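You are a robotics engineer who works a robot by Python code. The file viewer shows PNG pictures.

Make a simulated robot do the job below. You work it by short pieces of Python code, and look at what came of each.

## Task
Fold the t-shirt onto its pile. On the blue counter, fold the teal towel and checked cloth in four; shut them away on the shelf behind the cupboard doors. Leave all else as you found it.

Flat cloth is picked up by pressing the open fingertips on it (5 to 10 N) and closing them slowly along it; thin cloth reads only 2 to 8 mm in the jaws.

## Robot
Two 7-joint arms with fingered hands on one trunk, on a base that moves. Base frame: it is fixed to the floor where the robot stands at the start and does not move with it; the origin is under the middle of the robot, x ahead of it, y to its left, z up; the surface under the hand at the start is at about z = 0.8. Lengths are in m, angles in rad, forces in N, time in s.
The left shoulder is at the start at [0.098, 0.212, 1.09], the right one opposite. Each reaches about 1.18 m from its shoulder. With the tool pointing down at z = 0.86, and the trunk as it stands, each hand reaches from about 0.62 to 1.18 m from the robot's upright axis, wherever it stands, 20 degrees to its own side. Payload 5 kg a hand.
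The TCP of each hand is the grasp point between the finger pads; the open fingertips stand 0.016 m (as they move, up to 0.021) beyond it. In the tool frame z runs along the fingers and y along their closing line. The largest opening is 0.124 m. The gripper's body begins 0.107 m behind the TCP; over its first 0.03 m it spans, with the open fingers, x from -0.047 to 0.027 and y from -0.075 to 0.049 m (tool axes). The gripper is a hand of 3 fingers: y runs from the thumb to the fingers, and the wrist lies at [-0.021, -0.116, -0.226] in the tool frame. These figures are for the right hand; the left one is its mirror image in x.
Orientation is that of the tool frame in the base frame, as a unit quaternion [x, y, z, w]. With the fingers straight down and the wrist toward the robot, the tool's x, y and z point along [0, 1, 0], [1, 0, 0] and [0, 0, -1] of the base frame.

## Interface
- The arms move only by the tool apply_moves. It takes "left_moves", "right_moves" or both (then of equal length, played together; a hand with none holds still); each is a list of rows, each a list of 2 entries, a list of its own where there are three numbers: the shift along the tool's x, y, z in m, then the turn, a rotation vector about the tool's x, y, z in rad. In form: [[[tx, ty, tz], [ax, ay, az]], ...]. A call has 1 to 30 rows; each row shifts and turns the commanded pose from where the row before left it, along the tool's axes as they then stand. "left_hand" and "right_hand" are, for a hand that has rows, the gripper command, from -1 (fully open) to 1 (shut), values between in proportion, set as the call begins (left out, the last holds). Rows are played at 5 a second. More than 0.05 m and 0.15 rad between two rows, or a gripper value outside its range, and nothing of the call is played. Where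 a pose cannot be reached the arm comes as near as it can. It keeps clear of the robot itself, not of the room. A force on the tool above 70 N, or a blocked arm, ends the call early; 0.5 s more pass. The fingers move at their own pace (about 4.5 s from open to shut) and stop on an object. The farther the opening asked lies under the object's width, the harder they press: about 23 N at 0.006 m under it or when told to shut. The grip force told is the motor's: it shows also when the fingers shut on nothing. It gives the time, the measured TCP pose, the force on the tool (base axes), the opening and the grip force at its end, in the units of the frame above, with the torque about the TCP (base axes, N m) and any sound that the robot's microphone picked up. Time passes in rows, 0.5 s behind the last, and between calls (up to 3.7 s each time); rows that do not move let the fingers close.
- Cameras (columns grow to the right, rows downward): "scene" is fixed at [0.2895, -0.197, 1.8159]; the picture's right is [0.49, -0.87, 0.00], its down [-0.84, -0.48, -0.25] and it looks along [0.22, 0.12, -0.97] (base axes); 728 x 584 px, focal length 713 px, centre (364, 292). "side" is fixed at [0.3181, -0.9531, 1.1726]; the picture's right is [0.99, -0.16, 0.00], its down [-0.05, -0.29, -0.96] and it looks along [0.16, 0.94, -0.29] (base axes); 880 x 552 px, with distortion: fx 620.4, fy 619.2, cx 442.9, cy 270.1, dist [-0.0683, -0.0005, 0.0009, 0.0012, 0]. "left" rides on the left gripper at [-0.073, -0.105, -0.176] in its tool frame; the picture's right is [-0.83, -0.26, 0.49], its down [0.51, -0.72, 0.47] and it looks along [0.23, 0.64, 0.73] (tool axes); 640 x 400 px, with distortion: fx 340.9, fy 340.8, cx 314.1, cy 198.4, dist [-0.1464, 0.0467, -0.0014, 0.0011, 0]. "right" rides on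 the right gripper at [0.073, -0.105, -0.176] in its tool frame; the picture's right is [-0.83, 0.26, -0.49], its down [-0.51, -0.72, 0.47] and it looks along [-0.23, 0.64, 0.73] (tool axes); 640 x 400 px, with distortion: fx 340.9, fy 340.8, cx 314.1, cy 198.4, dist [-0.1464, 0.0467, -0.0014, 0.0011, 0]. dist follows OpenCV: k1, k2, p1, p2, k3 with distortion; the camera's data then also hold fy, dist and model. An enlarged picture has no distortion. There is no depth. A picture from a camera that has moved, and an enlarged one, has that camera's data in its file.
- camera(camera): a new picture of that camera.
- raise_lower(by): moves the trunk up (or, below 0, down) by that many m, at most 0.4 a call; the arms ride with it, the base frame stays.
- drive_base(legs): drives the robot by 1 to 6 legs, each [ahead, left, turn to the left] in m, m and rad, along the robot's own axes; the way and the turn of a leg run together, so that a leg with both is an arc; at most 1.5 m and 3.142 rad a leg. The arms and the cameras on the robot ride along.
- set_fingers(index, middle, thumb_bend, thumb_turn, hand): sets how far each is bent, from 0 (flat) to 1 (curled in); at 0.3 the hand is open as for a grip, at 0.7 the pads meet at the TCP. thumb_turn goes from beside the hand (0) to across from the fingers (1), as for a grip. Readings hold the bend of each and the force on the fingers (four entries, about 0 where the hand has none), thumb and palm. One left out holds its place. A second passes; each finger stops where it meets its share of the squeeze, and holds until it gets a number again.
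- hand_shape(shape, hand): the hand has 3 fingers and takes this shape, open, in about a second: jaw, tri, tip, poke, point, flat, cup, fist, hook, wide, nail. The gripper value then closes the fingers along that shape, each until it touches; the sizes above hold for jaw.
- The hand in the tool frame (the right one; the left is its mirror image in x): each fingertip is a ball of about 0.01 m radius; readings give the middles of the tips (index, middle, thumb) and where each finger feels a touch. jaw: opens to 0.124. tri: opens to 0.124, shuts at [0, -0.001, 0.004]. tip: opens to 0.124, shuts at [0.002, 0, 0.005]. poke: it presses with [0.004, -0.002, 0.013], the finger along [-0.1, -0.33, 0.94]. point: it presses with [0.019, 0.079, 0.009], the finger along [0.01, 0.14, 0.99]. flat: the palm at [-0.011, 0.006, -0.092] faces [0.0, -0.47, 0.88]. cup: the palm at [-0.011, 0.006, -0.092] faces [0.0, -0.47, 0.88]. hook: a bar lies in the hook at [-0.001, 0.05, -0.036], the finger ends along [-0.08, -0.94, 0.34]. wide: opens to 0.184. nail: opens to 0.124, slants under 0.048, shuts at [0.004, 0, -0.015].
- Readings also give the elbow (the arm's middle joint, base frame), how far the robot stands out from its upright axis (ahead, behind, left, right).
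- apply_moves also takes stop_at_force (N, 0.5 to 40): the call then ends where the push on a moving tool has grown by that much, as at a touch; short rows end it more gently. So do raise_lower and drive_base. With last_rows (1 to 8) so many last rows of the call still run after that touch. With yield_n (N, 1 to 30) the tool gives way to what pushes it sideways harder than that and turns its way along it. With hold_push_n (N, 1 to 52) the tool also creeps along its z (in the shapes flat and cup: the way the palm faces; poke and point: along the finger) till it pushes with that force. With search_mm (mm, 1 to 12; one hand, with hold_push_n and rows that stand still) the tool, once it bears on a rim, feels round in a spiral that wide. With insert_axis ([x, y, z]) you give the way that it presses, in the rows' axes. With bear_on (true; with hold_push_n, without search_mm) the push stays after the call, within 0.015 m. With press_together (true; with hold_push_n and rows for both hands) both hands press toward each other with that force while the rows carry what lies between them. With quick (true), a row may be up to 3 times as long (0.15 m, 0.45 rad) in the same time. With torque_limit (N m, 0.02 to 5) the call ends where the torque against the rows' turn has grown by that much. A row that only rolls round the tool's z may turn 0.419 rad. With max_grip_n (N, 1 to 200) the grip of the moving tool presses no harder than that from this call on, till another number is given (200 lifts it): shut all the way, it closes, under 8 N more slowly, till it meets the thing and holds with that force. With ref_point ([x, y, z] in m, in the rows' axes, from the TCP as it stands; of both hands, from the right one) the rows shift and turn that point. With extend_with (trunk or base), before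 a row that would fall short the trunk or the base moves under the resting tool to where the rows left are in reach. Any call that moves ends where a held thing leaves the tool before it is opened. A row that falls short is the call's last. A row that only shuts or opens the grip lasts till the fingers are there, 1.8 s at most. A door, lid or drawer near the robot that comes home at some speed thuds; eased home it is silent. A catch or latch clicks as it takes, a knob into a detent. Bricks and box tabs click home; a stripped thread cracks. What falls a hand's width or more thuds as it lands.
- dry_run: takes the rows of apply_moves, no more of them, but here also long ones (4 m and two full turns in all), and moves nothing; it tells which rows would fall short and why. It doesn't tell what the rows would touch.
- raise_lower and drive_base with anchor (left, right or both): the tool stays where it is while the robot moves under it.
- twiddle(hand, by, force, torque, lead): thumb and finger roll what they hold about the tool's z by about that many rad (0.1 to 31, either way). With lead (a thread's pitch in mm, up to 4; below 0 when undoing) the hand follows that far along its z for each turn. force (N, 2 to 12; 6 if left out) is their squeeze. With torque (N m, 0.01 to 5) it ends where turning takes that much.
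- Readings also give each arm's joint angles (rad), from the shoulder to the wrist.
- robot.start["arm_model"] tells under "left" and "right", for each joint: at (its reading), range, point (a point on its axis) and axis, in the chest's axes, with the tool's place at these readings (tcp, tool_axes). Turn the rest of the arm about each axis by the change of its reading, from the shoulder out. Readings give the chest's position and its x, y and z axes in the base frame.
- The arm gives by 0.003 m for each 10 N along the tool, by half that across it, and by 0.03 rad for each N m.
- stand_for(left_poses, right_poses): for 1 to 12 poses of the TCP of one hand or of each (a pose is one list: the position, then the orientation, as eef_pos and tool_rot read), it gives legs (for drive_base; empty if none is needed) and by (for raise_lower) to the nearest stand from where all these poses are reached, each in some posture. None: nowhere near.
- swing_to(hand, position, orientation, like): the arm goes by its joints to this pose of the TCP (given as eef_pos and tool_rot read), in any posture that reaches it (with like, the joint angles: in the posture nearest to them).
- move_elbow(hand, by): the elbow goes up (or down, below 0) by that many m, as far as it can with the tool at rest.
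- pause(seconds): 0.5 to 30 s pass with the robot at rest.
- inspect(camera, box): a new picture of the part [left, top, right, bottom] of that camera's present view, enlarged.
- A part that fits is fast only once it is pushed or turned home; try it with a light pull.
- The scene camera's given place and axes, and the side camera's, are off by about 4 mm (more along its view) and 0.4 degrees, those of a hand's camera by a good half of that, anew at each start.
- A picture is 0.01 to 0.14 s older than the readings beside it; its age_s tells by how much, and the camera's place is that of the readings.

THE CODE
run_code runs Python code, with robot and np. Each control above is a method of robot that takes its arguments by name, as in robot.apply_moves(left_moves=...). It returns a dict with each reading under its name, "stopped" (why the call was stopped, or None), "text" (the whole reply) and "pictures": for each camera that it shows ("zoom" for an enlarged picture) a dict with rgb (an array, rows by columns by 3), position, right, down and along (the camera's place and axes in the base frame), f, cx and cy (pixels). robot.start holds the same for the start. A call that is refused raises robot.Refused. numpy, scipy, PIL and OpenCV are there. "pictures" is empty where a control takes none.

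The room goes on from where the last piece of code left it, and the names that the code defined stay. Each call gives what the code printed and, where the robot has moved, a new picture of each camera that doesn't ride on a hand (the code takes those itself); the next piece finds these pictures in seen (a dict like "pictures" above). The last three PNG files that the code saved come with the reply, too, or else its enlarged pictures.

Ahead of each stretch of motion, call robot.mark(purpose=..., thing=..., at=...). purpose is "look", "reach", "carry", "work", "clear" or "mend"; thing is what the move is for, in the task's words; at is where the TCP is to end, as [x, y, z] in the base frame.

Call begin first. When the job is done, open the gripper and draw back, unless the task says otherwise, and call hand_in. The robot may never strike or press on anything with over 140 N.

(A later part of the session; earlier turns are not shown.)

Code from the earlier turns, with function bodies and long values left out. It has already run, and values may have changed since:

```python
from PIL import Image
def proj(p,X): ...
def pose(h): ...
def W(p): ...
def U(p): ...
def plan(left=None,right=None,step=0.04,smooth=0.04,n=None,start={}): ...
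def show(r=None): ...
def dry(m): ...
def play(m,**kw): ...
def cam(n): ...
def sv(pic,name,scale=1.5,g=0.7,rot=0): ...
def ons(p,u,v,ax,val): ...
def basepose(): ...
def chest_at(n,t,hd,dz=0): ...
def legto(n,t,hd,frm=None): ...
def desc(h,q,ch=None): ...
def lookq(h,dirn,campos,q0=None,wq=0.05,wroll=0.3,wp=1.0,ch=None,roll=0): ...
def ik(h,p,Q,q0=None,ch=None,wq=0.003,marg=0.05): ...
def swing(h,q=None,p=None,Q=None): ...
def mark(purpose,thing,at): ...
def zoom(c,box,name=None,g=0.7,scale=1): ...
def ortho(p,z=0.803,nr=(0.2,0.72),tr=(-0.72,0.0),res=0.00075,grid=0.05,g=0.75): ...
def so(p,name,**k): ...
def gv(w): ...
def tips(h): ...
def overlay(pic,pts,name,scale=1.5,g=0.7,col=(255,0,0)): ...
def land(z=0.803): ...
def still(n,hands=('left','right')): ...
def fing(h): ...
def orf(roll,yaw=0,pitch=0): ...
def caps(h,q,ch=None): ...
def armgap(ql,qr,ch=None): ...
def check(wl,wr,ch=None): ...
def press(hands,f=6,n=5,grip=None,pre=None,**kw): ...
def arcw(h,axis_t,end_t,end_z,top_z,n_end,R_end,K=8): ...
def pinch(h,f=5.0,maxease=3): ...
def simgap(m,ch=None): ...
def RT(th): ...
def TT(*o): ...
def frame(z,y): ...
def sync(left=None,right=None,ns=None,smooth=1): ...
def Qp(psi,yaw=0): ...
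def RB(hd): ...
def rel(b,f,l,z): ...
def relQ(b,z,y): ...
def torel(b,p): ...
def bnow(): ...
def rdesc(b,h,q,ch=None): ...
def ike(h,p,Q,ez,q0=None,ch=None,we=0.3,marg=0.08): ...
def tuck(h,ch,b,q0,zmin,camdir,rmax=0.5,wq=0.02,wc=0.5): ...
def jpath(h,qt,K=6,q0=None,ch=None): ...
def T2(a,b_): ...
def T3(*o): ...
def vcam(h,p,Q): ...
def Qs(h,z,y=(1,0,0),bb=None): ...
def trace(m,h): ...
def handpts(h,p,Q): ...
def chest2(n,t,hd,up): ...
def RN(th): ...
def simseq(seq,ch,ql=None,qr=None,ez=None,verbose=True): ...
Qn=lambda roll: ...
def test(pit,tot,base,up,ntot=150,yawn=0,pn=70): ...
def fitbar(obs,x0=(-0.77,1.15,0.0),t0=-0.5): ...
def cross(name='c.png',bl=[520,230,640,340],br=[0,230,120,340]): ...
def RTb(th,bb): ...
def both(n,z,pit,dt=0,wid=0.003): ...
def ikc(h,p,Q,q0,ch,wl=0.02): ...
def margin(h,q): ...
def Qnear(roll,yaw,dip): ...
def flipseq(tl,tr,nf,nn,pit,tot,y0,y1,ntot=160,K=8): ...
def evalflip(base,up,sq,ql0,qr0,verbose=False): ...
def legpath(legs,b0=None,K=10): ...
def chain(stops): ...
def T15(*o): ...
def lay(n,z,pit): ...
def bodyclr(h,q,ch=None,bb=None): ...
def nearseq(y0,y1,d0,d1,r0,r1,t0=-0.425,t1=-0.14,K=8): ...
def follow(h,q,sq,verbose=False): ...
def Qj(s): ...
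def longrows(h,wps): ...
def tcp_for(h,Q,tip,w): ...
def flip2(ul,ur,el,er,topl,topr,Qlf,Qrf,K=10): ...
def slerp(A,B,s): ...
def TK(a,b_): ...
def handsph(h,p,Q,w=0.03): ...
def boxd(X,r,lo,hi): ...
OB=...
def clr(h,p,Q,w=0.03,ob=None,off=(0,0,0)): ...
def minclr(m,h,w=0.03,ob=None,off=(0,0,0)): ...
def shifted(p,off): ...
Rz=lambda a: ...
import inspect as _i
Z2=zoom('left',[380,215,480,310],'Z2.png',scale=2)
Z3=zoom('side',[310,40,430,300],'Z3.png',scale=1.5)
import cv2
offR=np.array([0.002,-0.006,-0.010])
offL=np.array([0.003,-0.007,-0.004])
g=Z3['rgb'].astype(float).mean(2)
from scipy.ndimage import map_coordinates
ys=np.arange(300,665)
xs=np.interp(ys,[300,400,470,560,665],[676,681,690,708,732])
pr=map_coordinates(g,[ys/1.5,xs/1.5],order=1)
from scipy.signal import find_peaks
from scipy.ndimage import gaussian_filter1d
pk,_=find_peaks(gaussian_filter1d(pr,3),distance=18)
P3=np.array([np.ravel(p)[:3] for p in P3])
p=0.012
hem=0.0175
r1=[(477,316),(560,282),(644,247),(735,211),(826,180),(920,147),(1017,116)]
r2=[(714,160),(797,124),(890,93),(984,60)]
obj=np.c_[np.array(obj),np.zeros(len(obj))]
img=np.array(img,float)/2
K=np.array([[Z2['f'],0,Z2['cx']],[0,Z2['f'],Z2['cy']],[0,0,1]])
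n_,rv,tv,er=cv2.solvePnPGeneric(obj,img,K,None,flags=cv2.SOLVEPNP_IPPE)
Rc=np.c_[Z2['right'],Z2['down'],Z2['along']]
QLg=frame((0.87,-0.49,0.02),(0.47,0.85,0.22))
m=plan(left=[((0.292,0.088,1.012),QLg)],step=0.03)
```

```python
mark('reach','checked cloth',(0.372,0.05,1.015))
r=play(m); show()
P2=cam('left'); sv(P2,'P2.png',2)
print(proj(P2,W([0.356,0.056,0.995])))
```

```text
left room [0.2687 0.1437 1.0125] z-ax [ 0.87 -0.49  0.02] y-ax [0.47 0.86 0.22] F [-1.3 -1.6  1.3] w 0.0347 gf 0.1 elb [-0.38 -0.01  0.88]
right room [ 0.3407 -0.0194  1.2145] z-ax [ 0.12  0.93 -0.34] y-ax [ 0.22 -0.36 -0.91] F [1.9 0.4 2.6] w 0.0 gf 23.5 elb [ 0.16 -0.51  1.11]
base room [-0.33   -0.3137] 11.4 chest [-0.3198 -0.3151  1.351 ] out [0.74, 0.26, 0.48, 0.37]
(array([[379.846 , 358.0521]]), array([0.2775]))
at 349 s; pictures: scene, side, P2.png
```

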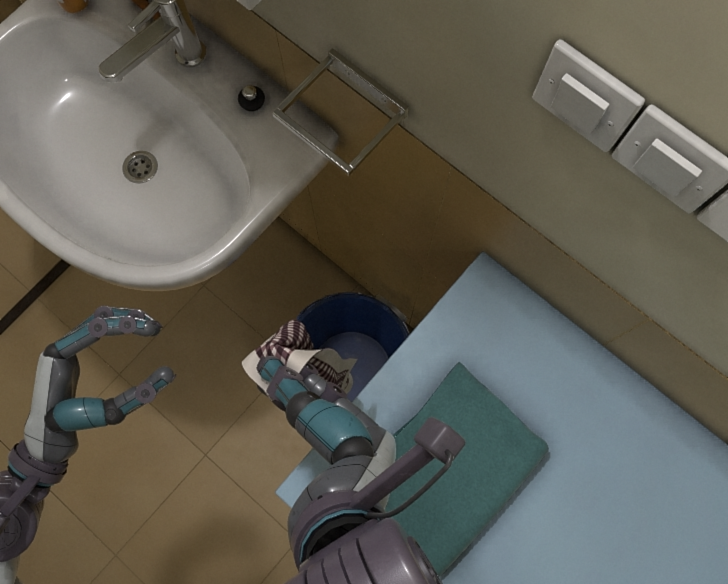

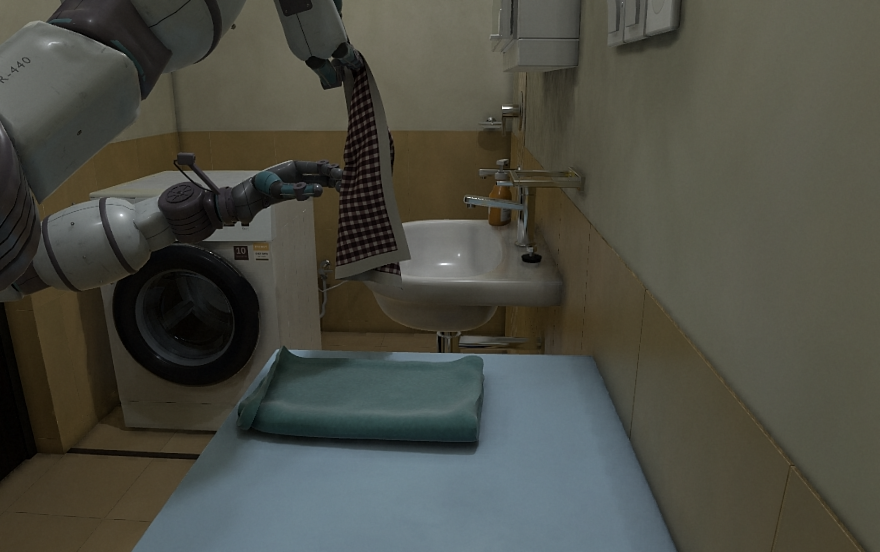

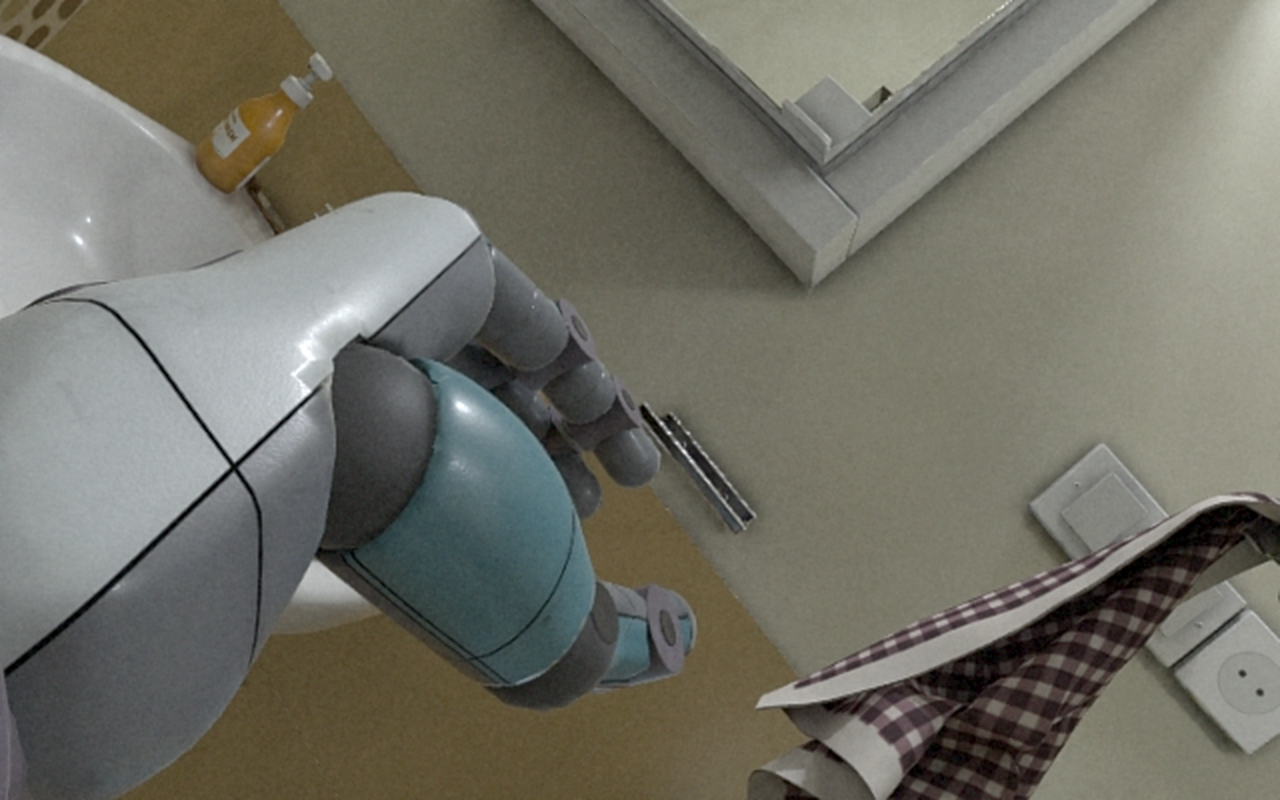

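```python
import linecache
def src(f):
    try:
        c=f.__code__; L=linecache.getlines(c.co_filename)
        out=_i.getblock(L[c.co_firstlineno-1:]); return ''.join(out)
    except Exception as e: return 'no src %s %s'%(f,e)
for f in [mark,plan,sync,play,frame,RT,RN,Qnear,pose,ons,TT,shifted,so,press,pinch,tcp_for,minclr,clr,ike,simgap,dry,trace,longrows,chain,chest2,bnow,follow,jpath,gv,still,tips,overlay]:
    print(src(f))
```

```text
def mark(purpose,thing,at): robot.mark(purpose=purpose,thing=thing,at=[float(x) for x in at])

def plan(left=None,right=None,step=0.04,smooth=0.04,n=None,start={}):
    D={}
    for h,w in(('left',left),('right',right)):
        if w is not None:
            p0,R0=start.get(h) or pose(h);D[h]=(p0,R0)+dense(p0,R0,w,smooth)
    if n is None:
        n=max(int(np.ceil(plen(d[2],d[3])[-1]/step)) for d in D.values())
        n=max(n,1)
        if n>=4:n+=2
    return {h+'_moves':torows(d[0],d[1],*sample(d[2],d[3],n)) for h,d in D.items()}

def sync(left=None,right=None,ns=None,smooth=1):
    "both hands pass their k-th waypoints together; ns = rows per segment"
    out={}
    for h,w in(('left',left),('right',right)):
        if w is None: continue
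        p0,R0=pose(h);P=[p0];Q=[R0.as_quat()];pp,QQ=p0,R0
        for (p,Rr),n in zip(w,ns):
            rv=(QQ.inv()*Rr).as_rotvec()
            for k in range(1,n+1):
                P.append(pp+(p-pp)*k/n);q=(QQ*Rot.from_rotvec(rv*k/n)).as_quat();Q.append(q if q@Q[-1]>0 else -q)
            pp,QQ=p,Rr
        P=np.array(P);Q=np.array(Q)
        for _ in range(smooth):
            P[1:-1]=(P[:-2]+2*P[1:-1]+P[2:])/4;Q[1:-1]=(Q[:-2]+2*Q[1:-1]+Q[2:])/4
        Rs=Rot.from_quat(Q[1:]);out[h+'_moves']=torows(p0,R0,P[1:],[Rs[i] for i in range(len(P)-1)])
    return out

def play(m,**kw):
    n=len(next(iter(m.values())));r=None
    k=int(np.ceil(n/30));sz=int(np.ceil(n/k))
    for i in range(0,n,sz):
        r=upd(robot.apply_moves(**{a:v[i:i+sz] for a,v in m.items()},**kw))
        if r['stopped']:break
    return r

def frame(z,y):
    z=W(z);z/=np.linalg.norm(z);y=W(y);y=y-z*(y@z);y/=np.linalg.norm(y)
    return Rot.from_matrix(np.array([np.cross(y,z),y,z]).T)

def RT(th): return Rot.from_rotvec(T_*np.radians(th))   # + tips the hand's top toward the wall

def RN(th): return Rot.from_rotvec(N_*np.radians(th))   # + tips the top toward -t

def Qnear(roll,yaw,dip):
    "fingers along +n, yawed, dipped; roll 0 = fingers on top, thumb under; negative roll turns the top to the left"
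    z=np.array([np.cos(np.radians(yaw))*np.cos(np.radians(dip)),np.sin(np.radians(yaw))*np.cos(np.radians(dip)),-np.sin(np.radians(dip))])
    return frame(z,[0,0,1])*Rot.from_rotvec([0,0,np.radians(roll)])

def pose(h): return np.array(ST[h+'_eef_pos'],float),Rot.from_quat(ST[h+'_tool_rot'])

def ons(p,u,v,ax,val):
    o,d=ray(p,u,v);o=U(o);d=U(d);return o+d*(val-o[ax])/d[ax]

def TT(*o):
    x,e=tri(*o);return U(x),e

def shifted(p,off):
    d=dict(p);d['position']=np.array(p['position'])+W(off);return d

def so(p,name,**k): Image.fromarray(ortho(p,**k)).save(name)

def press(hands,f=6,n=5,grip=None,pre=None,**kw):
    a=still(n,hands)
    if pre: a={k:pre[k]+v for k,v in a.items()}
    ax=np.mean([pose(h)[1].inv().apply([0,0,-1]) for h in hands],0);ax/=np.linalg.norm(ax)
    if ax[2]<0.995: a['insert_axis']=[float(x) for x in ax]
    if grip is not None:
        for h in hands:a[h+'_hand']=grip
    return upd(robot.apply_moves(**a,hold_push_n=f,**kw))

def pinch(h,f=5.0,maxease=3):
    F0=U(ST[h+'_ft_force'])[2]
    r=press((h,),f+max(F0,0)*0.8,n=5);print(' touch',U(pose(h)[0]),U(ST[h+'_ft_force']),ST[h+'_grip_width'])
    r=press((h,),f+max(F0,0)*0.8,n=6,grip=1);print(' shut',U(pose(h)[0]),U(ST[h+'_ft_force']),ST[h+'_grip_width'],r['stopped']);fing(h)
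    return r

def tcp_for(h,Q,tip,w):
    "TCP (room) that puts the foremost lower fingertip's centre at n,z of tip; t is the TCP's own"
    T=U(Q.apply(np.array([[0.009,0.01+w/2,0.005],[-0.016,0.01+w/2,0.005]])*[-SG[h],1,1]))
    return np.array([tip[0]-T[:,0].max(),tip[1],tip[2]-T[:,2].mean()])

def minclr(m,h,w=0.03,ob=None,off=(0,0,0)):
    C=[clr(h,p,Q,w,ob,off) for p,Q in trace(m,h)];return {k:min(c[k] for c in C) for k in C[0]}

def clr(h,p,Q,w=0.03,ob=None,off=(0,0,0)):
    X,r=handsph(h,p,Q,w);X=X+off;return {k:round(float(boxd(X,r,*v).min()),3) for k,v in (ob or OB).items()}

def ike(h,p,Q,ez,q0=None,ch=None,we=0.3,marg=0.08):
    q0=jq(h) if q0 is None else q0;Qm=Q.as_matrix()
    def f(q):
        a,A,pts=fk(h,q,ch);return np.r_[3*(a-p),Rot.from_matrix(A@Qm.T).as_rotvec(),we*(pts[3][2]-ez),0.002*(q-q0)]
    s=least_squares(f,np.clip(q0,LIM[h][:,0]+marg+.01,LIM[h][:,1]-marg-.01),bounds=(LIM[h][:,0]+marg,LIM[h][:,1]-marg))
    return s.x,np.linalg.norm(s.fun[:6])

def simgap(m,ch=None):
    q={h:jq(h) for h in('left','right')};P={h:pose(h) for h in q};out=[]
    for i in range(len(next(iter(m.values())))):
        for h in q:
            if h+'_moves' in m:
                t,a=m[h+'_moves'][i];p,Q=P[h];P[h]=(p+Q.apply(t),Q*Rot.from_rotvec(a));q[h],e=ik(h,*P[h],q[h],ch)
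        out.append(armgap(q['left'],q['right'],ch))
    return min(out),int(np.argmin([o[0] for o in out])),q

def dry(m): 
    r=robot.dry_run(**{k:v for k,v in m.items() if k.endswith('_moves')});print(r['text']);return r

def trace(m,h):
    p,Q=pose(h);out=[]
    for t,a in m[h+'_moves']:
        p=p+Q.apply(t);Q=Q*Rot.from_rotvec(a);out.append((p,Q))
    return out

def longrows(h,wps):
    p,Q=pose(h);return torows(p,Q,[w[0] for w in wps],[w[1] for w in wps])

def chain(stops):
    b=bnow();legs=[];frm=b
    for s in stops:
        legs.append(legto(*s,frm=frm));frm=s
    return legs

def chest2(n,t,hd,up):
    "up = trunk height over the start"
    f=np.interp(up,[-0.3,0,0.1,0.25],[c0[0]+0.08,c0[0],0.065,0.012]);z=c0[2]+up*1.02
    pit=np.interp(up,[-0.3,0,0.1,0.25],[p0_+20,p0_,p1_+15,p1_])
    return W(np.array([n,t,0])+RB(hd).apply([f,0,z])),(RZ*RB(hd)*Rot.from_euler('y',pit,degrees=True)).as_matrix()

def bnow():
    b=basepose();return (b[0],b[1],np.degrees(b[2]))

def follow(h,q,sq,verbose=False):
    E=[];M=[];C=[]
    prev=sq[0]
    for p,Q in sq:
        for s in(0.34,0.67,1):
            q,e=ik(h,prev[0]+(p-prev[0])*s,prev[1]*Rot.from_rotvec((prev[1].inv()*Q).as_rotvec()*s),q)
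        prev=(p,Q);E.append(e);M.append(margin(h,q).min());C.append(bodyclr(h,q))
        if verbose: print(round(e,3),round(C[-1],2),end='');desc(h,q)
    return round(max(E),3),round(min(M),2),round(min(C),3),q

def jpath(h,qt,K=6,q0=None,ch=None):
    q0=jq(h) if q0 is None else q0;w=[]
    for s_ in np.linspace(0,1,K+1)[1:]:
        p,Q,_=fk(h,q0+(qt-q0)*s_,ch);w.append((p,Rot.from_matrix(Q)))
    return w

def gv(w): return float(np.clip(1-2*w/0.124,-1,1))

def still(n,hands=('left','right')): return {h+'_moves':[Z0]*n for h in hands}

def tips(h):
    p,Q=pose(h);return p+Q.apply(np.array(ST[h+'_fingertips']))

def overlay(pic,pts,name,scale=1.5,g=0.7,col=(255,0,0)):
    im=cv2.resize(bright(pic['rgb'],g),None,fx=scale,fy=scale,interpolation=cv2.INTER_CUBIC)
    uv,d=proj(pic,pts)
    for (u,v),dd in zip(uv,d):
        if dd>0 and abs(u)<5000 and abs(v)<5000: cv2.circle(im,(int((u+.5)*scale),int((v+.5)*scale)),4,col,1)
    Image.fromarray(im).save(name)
at 349 s; pictures: none, as the robot has not moved
```

```python
Z5=zoom('left',[365,300,485,400],'Z5.png',scale=2)
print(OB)
def rmark(purpose,thing,at): mark(purpose,thing,W(at))
def rplan(left=None,right=None,**k):
    cv=lambda w:None if w is None else [(W(np.array(p,float)),Q) for p,Q in w]
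    return plan(cv(left),cv(right),**k)
def rsync(left=None,right=None,**k):
    cv=lambda w:None if w is None else [(W(np.array(p,float)),Q) for p,Q in w]
    return sync(cv(left),cv(right),**k)
def rp(h): return U(pose(h)[0])
for f in [handsph,handpts,desc,rdesc,ikc,armgap,bodyclr,ortho,legto,legpath,rel,relQ,torel,swing,show,fing]: print(src(f))
```

```text
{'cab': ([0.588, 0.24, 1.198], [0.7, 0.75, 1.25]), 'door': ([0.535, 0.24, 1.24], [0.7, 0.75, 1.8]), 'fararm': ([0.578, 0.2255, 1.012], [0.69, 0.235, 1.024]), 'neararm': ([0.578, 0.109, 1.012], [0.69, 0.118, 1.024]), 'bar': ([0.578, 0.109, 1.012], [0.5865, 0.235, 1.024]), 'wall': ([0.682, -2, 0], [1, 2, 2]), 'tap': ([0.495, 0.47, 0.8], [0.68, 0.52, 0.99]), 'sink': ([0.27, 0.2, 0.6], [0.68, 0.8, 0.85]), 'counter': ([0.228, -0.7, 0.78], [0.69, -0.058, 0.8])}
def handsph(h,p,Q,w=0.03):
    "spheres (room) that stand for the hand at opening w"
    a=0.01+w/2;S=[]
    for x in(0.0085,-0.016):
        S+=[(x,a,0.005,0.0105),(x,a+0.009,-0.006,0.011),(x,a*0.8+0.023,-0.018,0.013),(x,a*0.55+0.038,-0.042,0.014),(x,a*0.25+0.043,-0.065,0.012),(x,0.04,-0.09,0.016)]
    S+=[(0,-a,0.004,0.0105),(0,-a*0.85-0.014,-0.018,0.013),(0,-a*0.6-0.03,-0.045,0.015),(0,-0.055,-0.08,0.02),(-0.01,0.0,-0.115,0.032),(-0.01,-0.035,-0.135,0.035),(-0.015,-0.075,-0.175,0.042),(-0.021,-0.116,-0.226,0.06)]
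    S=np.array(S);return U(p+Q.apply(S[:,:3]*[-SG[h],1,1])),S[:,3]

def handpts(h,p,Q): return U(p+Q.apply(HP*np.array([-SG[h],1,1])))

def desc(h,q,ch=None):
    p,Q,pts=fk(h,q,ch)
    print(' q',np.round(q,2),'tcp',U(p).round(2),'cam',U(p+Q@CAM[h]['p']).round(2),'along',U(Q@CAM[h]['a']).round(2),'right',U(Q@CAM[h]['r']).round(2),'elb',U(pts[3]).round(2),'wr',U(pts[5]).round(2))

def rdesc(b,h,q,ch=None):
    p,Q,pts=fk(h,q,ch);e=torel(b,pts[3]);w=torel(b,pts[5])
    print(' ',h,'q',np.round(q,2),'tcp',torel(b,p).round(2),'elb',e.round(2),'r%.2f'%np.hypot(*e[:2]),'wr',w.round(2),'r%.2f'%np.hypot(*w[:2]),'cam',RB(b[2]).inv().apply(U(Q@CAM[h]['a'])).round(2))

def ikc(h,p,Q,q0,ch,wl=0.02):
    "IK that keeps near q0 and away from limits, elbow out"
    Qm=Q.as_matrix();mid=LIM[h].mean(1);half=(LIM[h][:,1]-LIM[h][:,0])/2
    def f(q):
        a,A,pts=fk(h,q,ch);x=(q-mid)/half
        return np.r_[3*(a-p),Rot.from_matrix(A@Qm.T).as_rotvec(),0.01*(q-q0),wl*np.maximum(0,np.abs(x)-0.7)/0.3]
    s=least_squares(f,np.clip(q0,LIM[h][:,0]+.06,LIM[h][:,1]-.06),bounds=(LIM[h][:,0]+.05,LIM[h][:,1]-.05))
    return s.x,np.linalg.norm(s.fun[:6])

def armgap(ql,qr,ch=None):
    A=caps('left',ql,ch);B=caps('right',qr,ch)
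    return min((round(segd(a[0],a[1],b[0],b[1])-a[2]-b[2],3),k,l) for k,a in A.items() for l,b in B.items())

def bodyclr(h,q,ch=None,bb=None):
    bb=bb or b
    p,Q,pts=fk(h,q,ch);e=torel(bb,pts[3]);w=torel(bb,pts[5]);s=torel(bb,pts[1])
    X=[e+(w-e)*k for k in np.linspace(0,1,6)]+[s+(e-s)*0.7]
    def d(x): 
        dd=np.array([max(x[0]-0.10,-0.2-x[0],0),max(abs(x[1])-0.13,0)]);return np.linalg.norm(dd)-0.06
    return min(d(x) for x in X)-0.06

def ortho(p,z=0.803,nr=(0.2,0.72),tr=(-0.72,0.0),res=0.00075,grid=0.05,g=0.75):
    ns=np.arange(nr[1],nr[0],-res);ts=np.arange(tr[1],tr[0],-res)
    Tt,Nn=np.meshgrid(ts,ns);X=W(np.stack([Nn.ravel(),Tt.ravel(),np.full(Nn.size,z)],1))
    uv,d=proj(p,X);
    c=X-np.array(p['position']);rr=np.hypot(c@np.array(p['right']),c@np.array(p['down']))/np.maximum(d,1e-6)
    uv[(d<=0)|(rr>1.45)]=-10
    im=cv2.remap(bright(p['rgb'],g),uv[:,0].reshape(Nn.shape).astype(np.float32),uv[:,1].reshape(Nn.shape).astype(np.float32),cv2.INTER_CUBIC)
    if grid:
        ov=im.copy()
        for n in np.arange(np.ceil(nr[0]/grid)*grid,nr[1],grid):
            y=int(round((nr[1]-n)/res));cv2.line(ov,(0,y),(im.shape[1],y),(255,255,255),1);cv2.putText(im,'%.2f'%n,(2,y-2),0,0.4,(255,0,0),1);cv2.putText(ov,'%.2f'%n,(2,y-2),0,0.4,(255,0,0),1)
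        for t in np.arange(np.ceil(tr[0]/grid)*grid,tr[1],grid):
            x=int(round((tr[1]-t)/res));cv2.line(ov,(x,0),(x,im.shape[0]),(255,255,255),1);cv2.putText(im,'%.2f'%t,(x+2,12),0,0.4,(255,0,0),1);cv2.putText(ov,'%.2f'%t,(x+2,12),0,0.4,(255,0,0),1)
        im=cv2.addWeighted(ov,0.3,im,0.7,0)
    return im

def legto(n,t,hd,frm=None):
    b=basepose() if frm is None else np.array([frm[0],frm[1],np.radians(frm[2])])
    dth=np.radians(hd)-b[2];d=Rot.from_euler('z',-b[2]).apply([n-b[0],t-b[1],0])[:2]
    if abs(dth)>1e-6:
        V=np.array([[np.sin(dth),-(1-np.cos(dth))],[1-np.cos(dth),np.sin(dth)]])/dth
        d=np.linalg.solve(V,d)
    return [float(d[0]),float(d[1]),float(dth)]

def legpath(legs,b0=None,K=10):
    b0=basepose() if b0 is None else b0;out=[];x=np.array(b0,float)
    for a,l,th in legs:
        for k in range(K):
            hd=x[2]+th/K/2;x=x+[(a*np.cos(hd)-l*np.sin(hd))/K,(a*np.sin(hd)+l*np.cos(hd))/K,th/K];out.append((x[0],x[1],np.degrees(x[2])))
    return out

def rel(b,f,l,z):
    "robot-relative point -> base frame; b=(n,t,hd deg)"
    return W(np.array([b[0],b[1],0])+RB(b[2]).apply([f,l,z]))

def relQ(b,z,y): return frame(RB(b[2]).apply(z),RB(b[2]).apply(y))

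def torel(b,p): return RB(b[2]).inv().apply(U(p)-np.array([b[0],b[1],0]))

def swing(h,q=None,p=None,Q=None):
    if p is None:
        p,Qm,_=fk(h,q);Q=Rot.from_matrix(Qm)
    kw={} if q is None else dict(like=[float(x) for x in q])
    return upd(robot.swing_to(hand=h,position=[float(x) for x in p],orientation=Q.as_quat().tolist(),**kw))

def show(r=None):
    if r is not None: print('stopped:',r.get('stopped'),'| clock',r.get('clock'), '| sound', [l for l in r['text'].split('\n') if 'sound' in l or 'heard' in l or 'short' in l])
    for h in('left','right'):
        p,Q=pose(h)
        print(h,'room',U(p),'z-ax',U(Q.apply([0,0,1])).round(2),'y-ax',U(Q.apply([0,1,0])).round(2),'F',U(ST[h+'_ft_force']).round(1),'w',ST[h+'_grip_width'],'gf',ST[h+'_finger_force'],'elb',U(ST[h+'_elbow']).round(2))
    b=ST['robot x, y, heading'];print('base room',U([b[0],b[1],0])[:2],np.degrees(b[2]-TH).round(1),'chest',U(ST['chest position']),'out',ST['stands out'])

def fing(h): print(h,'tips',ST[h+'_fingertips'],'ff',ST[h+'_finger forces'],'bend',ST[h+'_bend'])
at 349 s; pictures: Z5.png
```

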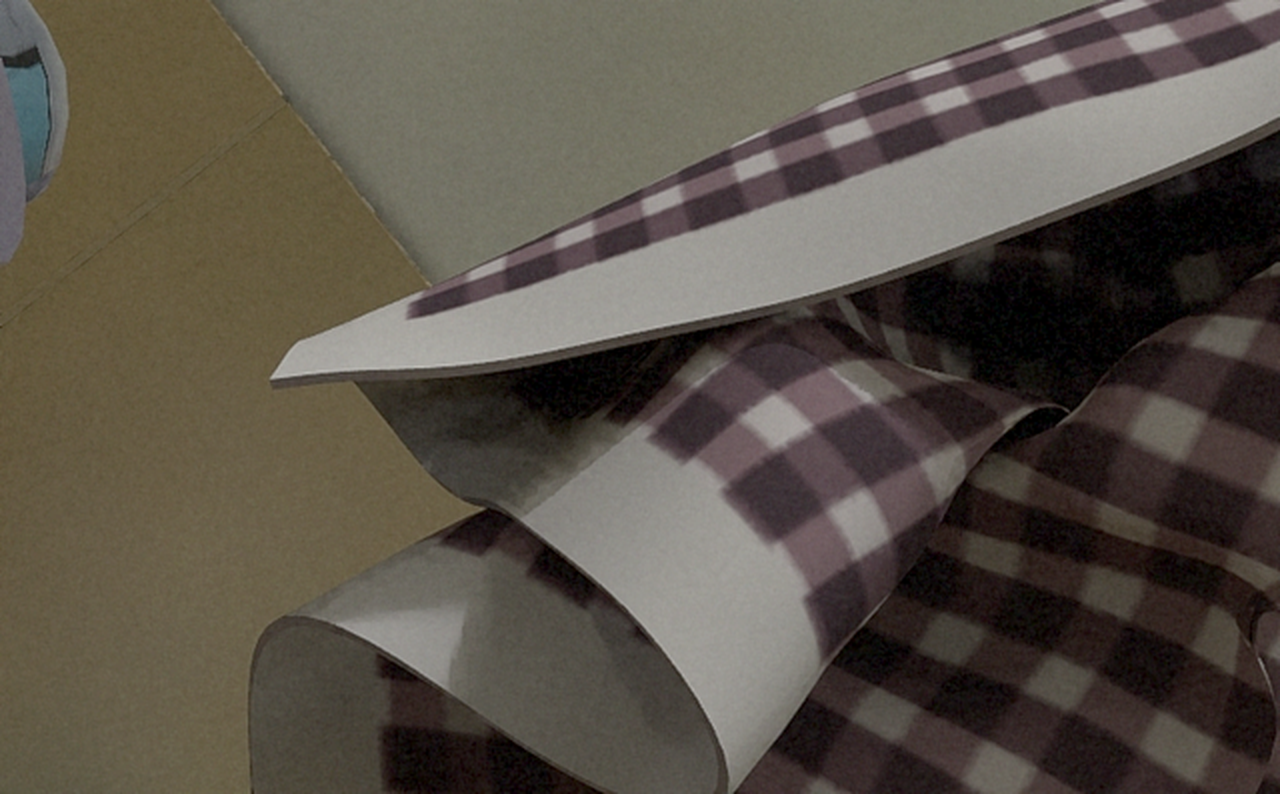

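```python
prs={'corner':((313,488),(272,383)),'inner':((417,384),(410,320)),'w1':((477,316),(487,272)),'w2':((560,282),(574,237)),'w3':((644,247),(663,201)),'w4':((735,211),(755,166)),'w5':((826,180),(848,132)),'w7':((1017,116),(1046,68)),'r2a':((797,124),(835,100)),'r2b':((890,93),(930,70)),
'lobeW':((785,505),(778,420)),'lobeW2':((855,590),(860,523)),'lobeD':((670,515),(649,436)),'lobeD2':((750,578),(723,489)),'lobeD3':((820,660),(806,598))}
for k,(a,b_) in prs.items(): print(k,TT((Z2,a[0]/2,a[1]/2),(Z5,b_[0]/2,b_[1]/2)))
print(U(Z5['position']))
```

```text
corner (array([0.3501, 0.0624, 0.998 ]), [0.0008, 0.0008])
inner (array([0.3642, 0.0552, 1.0134]), [0.0009, 0.0009])
w1 (array([0.3724, 0.0521, 1.0236]), [0.001, 0.001])
w2 (array([0.3717, 0.0493, 1.0349]), [0.001, 0.001])
w3 (array([0.3711, 0.0465, 1.0462]), [0.0009, 0.0009])
w4 (array([0.3703, 0.0434, 1.0579]), [0.001, 0.001])
w5 (array([0.3685, 0.0406, 1.0691]), [0.001, 0.001])
w7 (array([0.3662, 0.0335, 1.0918]), [0.0011, 0.0011])
r2a (array([0.3802, 0.0412, 1.0707]), [0.0008, 0.0008])
r2b (array([0.379 , 0.0375, 1.0821]), [0.0009, 0.0009])
lobeW (array([0.335 , 0.032 , 1.0422]), [0.0008, 0.0008])
lobeW2 (array([0.3276, 0.0225, 1.0425]), [0.0007, 0.0007])
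lobeD (array([0.3389, 0.0371, 1.0302]), [0.0011, 0.0011])
lobeD2 (array([0.3282, 0.0324, 1.034 ]), [0.0011, 0.0011])
lobeD3 (array([0.322 , 0.0222, 1.0342]), [0.0011, 0.0011])
[0.0573 0.1277 1.0585]
at 349 s; pictures: none, as the robot has not moved
```

```python
rmark('reach','checked cloth',(0.3795,0.0675,1.026))
m=rplan(left=[((0.318,0.080,1.022),QLg),((0.355,0.0705,1.024),QLg),((0.3795,0.0672,1.026),QLg)],step=0.016,smooth=0.012)
print(len(m['left_moves']))
for p_,Q_ in trace(m,'left'): print(U(p_+Q_.apply([0,-0.0275,0.004])))
r=play(m); show()
P3=cam('left'); Z6=zoom('left',[250,190,450,380],'Z6.png',scale=2)
```

```text
11
[0.2633 0.113  1.0074]
[0.271  0.103  1.0089]
[0.2801 0.0913 1.0106]
[0.2891 0.0796 1.0123]
[0.2981 0.0679 1.0141]
[0.3083 0.0573 1.0157]
[0.3218 0.0512 1.0167]
[0.3362 0.0475 1.0175]
[0.3508 0.0445 1.0185]
[0.3633 0.0427 1.0195]
[0.3699 0.0418 1.02  ]
left room [0.3793 0.0665 1.0258] z-ax [ 0.87 -0.49  0.02] y-ax [0.47 0.85 0.23] F [-1.5 -1.6  1.6] w 0.0347 gf 0.1 elb [-0.28 -0.06  0.87]
right room [ 0.3408 -0.0194  1.215 ] z-ax [ 0.12  0.93 -0.34] y-ax [ 0.22 -0.36 -0.91] F [1.9 0.4 2.6] w 0.0 gf 22.7 elb [ 0.16 -0.51  1.11]
base room [-0.33   -0.3137] 11.4 chest [-0.3197 -0.3152  1.3508] out [0.82, 0.26, 0.39, 0.37]
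at 352 s; pictures: scene, side, Z6.png
```

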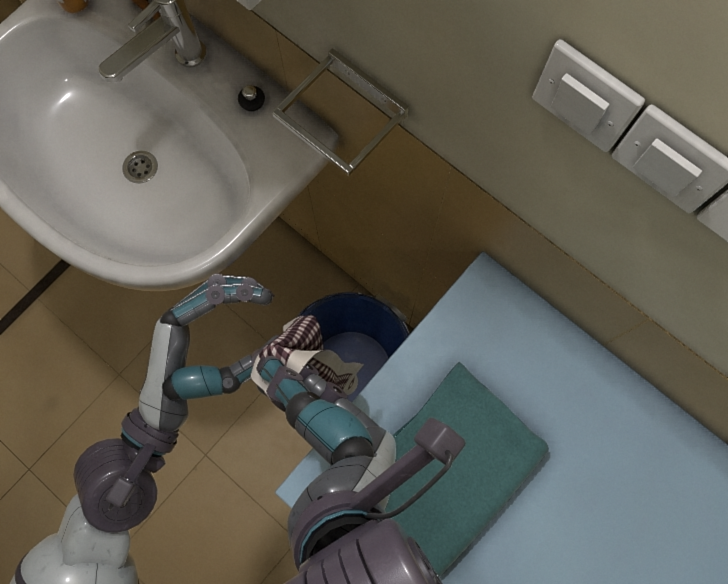

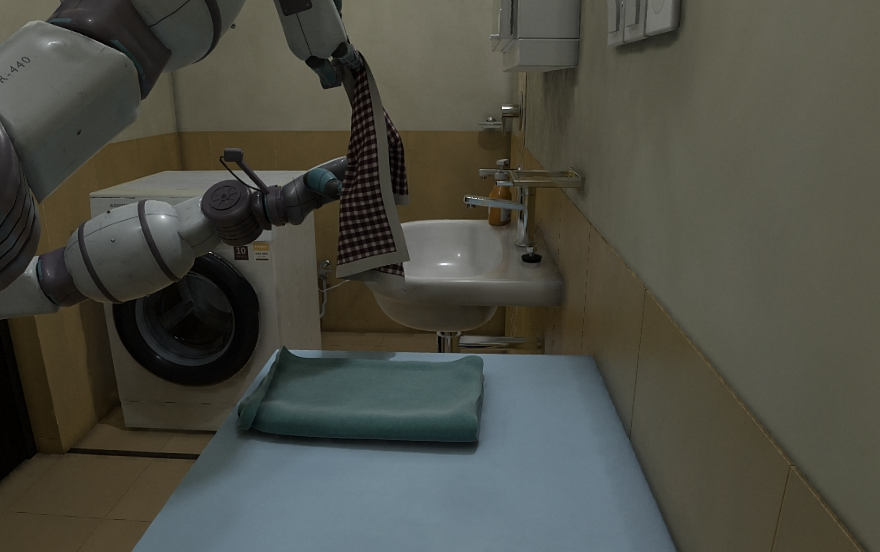

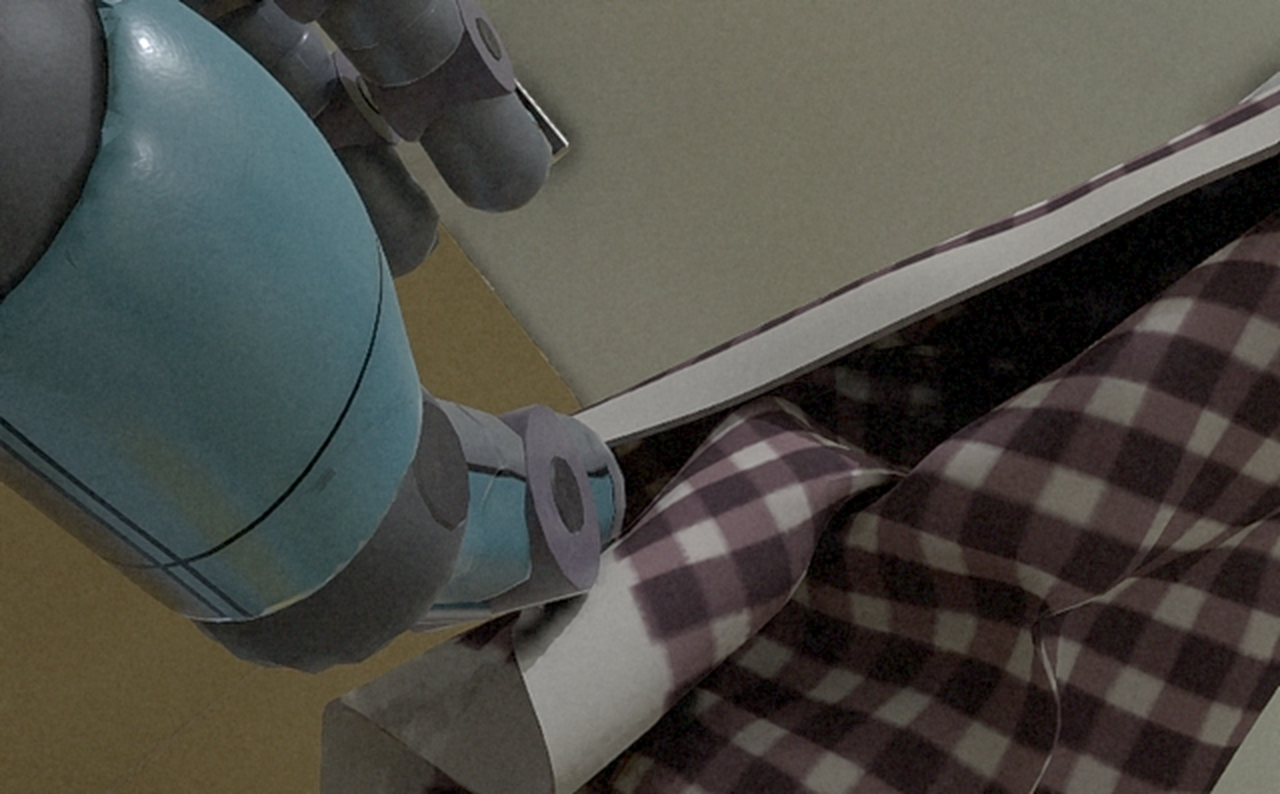

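```python
Z7=zoom('scene',[220,260,340,380],'Z7.png',scale=1.5)
Z8=zoom('side',[320,110,430,230],'Z8.png',scale=1.5)
Z9=zoom('right',[230,170,380,360],'Z9.png',scale=2)
tl=tips('left');print(U(tl))
for Zx,s in((Z7,1.5),(Z8,1.5),(Z9,2),(Z6,2)): print(proj(Zx,tl+(W(offL) if Zx is not Z6 else 0)-(W(offR) if Zx is Z9 else 0))[0]*s)
```

```text
[[0.3963 0.0863 1.0389]
 [0.3992 0.0908 1.0171]
 [0.3688 0.0396 1.0191]]
[[430.896  258.593 ]
 [441.507  260.8121]
 [548.1294 608.5821]]
[[823.3783 452.0758]
 [840.2421 544.2431]
 [677.6329 573.1206]]
[[506.5296 189.2151]
 [519.2847 164.9559]
 [679.277  107.8507]]
[[478.4431 173.6429]
 [373.6744 233.1991]
 [534.5453 500.1461]]
at 353 s; pictures: Z7.png, Z8.png, Z9.png
```

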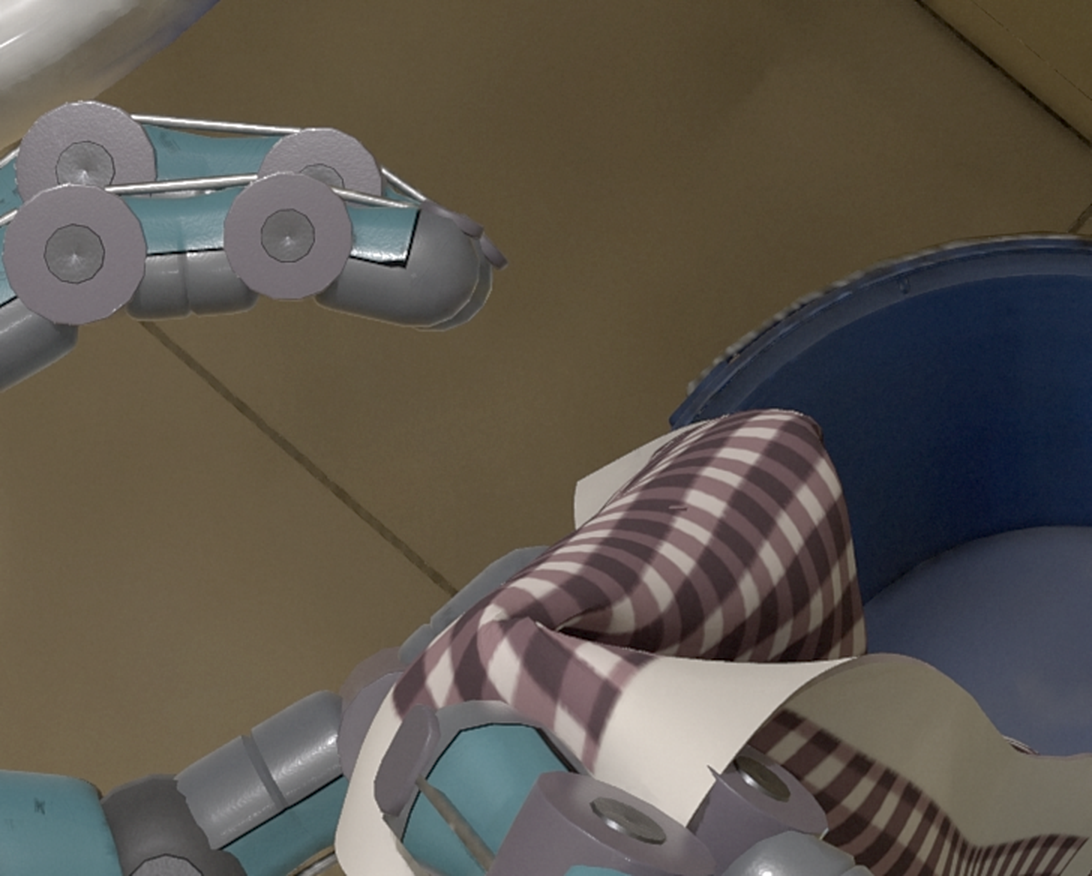

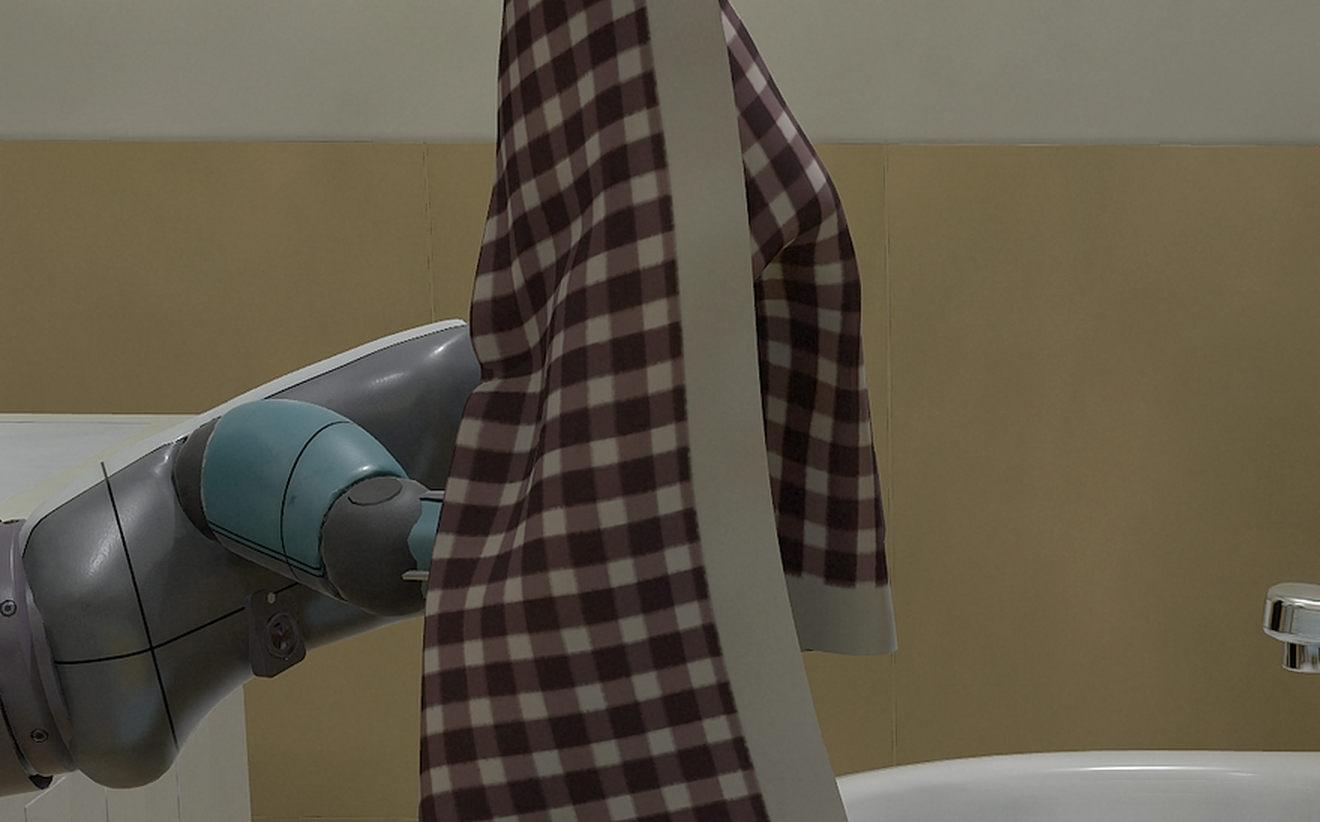

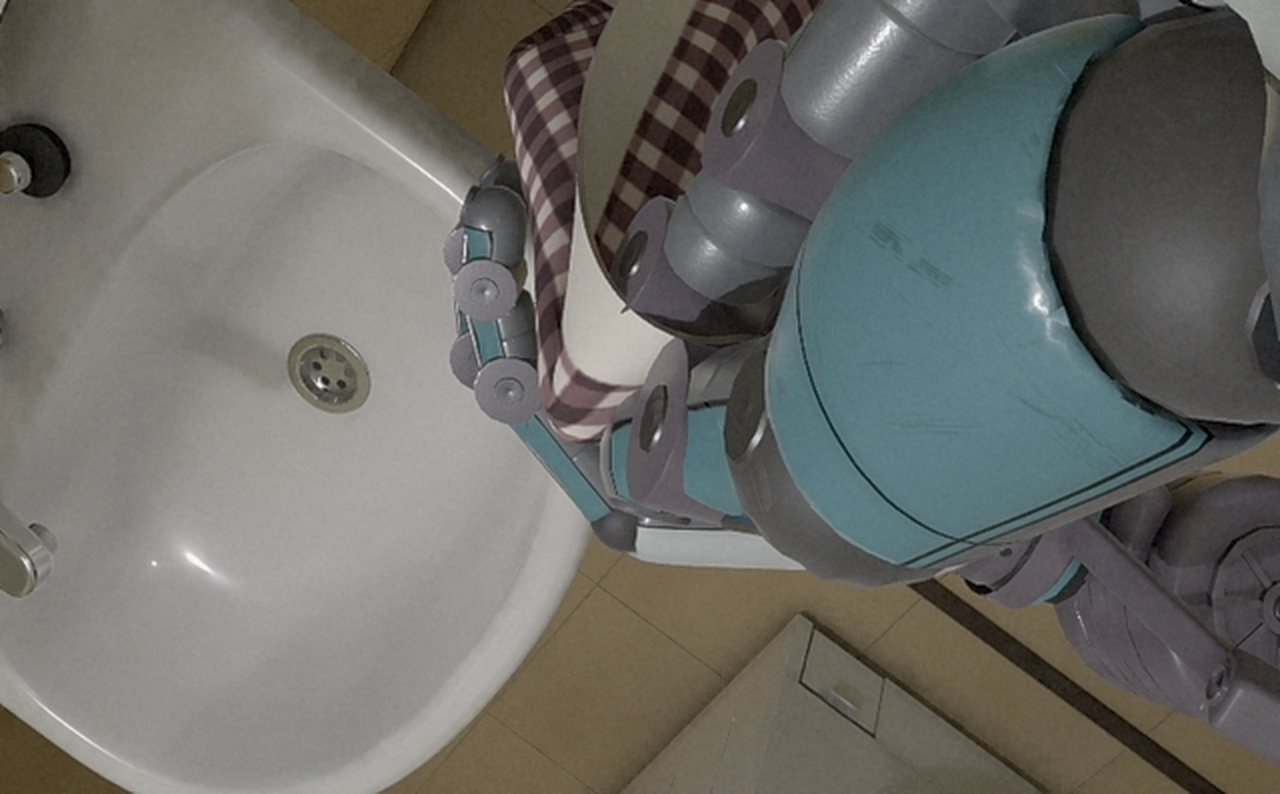

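```python
def crop(p,box,name,s=3,g=0.45):
    a=p['rgb'][box[1]:box[3],box[0]:box[2]]
    a=(255*(a/255.)**g).astype(np.uint8)
    Image.fromarray(cv2.resize(a,None,fx=s,fy=s,interpolation=cv2.INTER_CUBIC)).save(name)
crop(Z2,(320,0,640,397),'a.png');crop(Z5,(320,0,640,397),'b.png');crop(Z6,(320,0,640,397),'c.png')
print(Z6['f'],U(Z6['position']))
```

```text
667.7 [0.1681 0.0498 1.0716]
at 353 s; pictures: a.png, b.png, c.png
```

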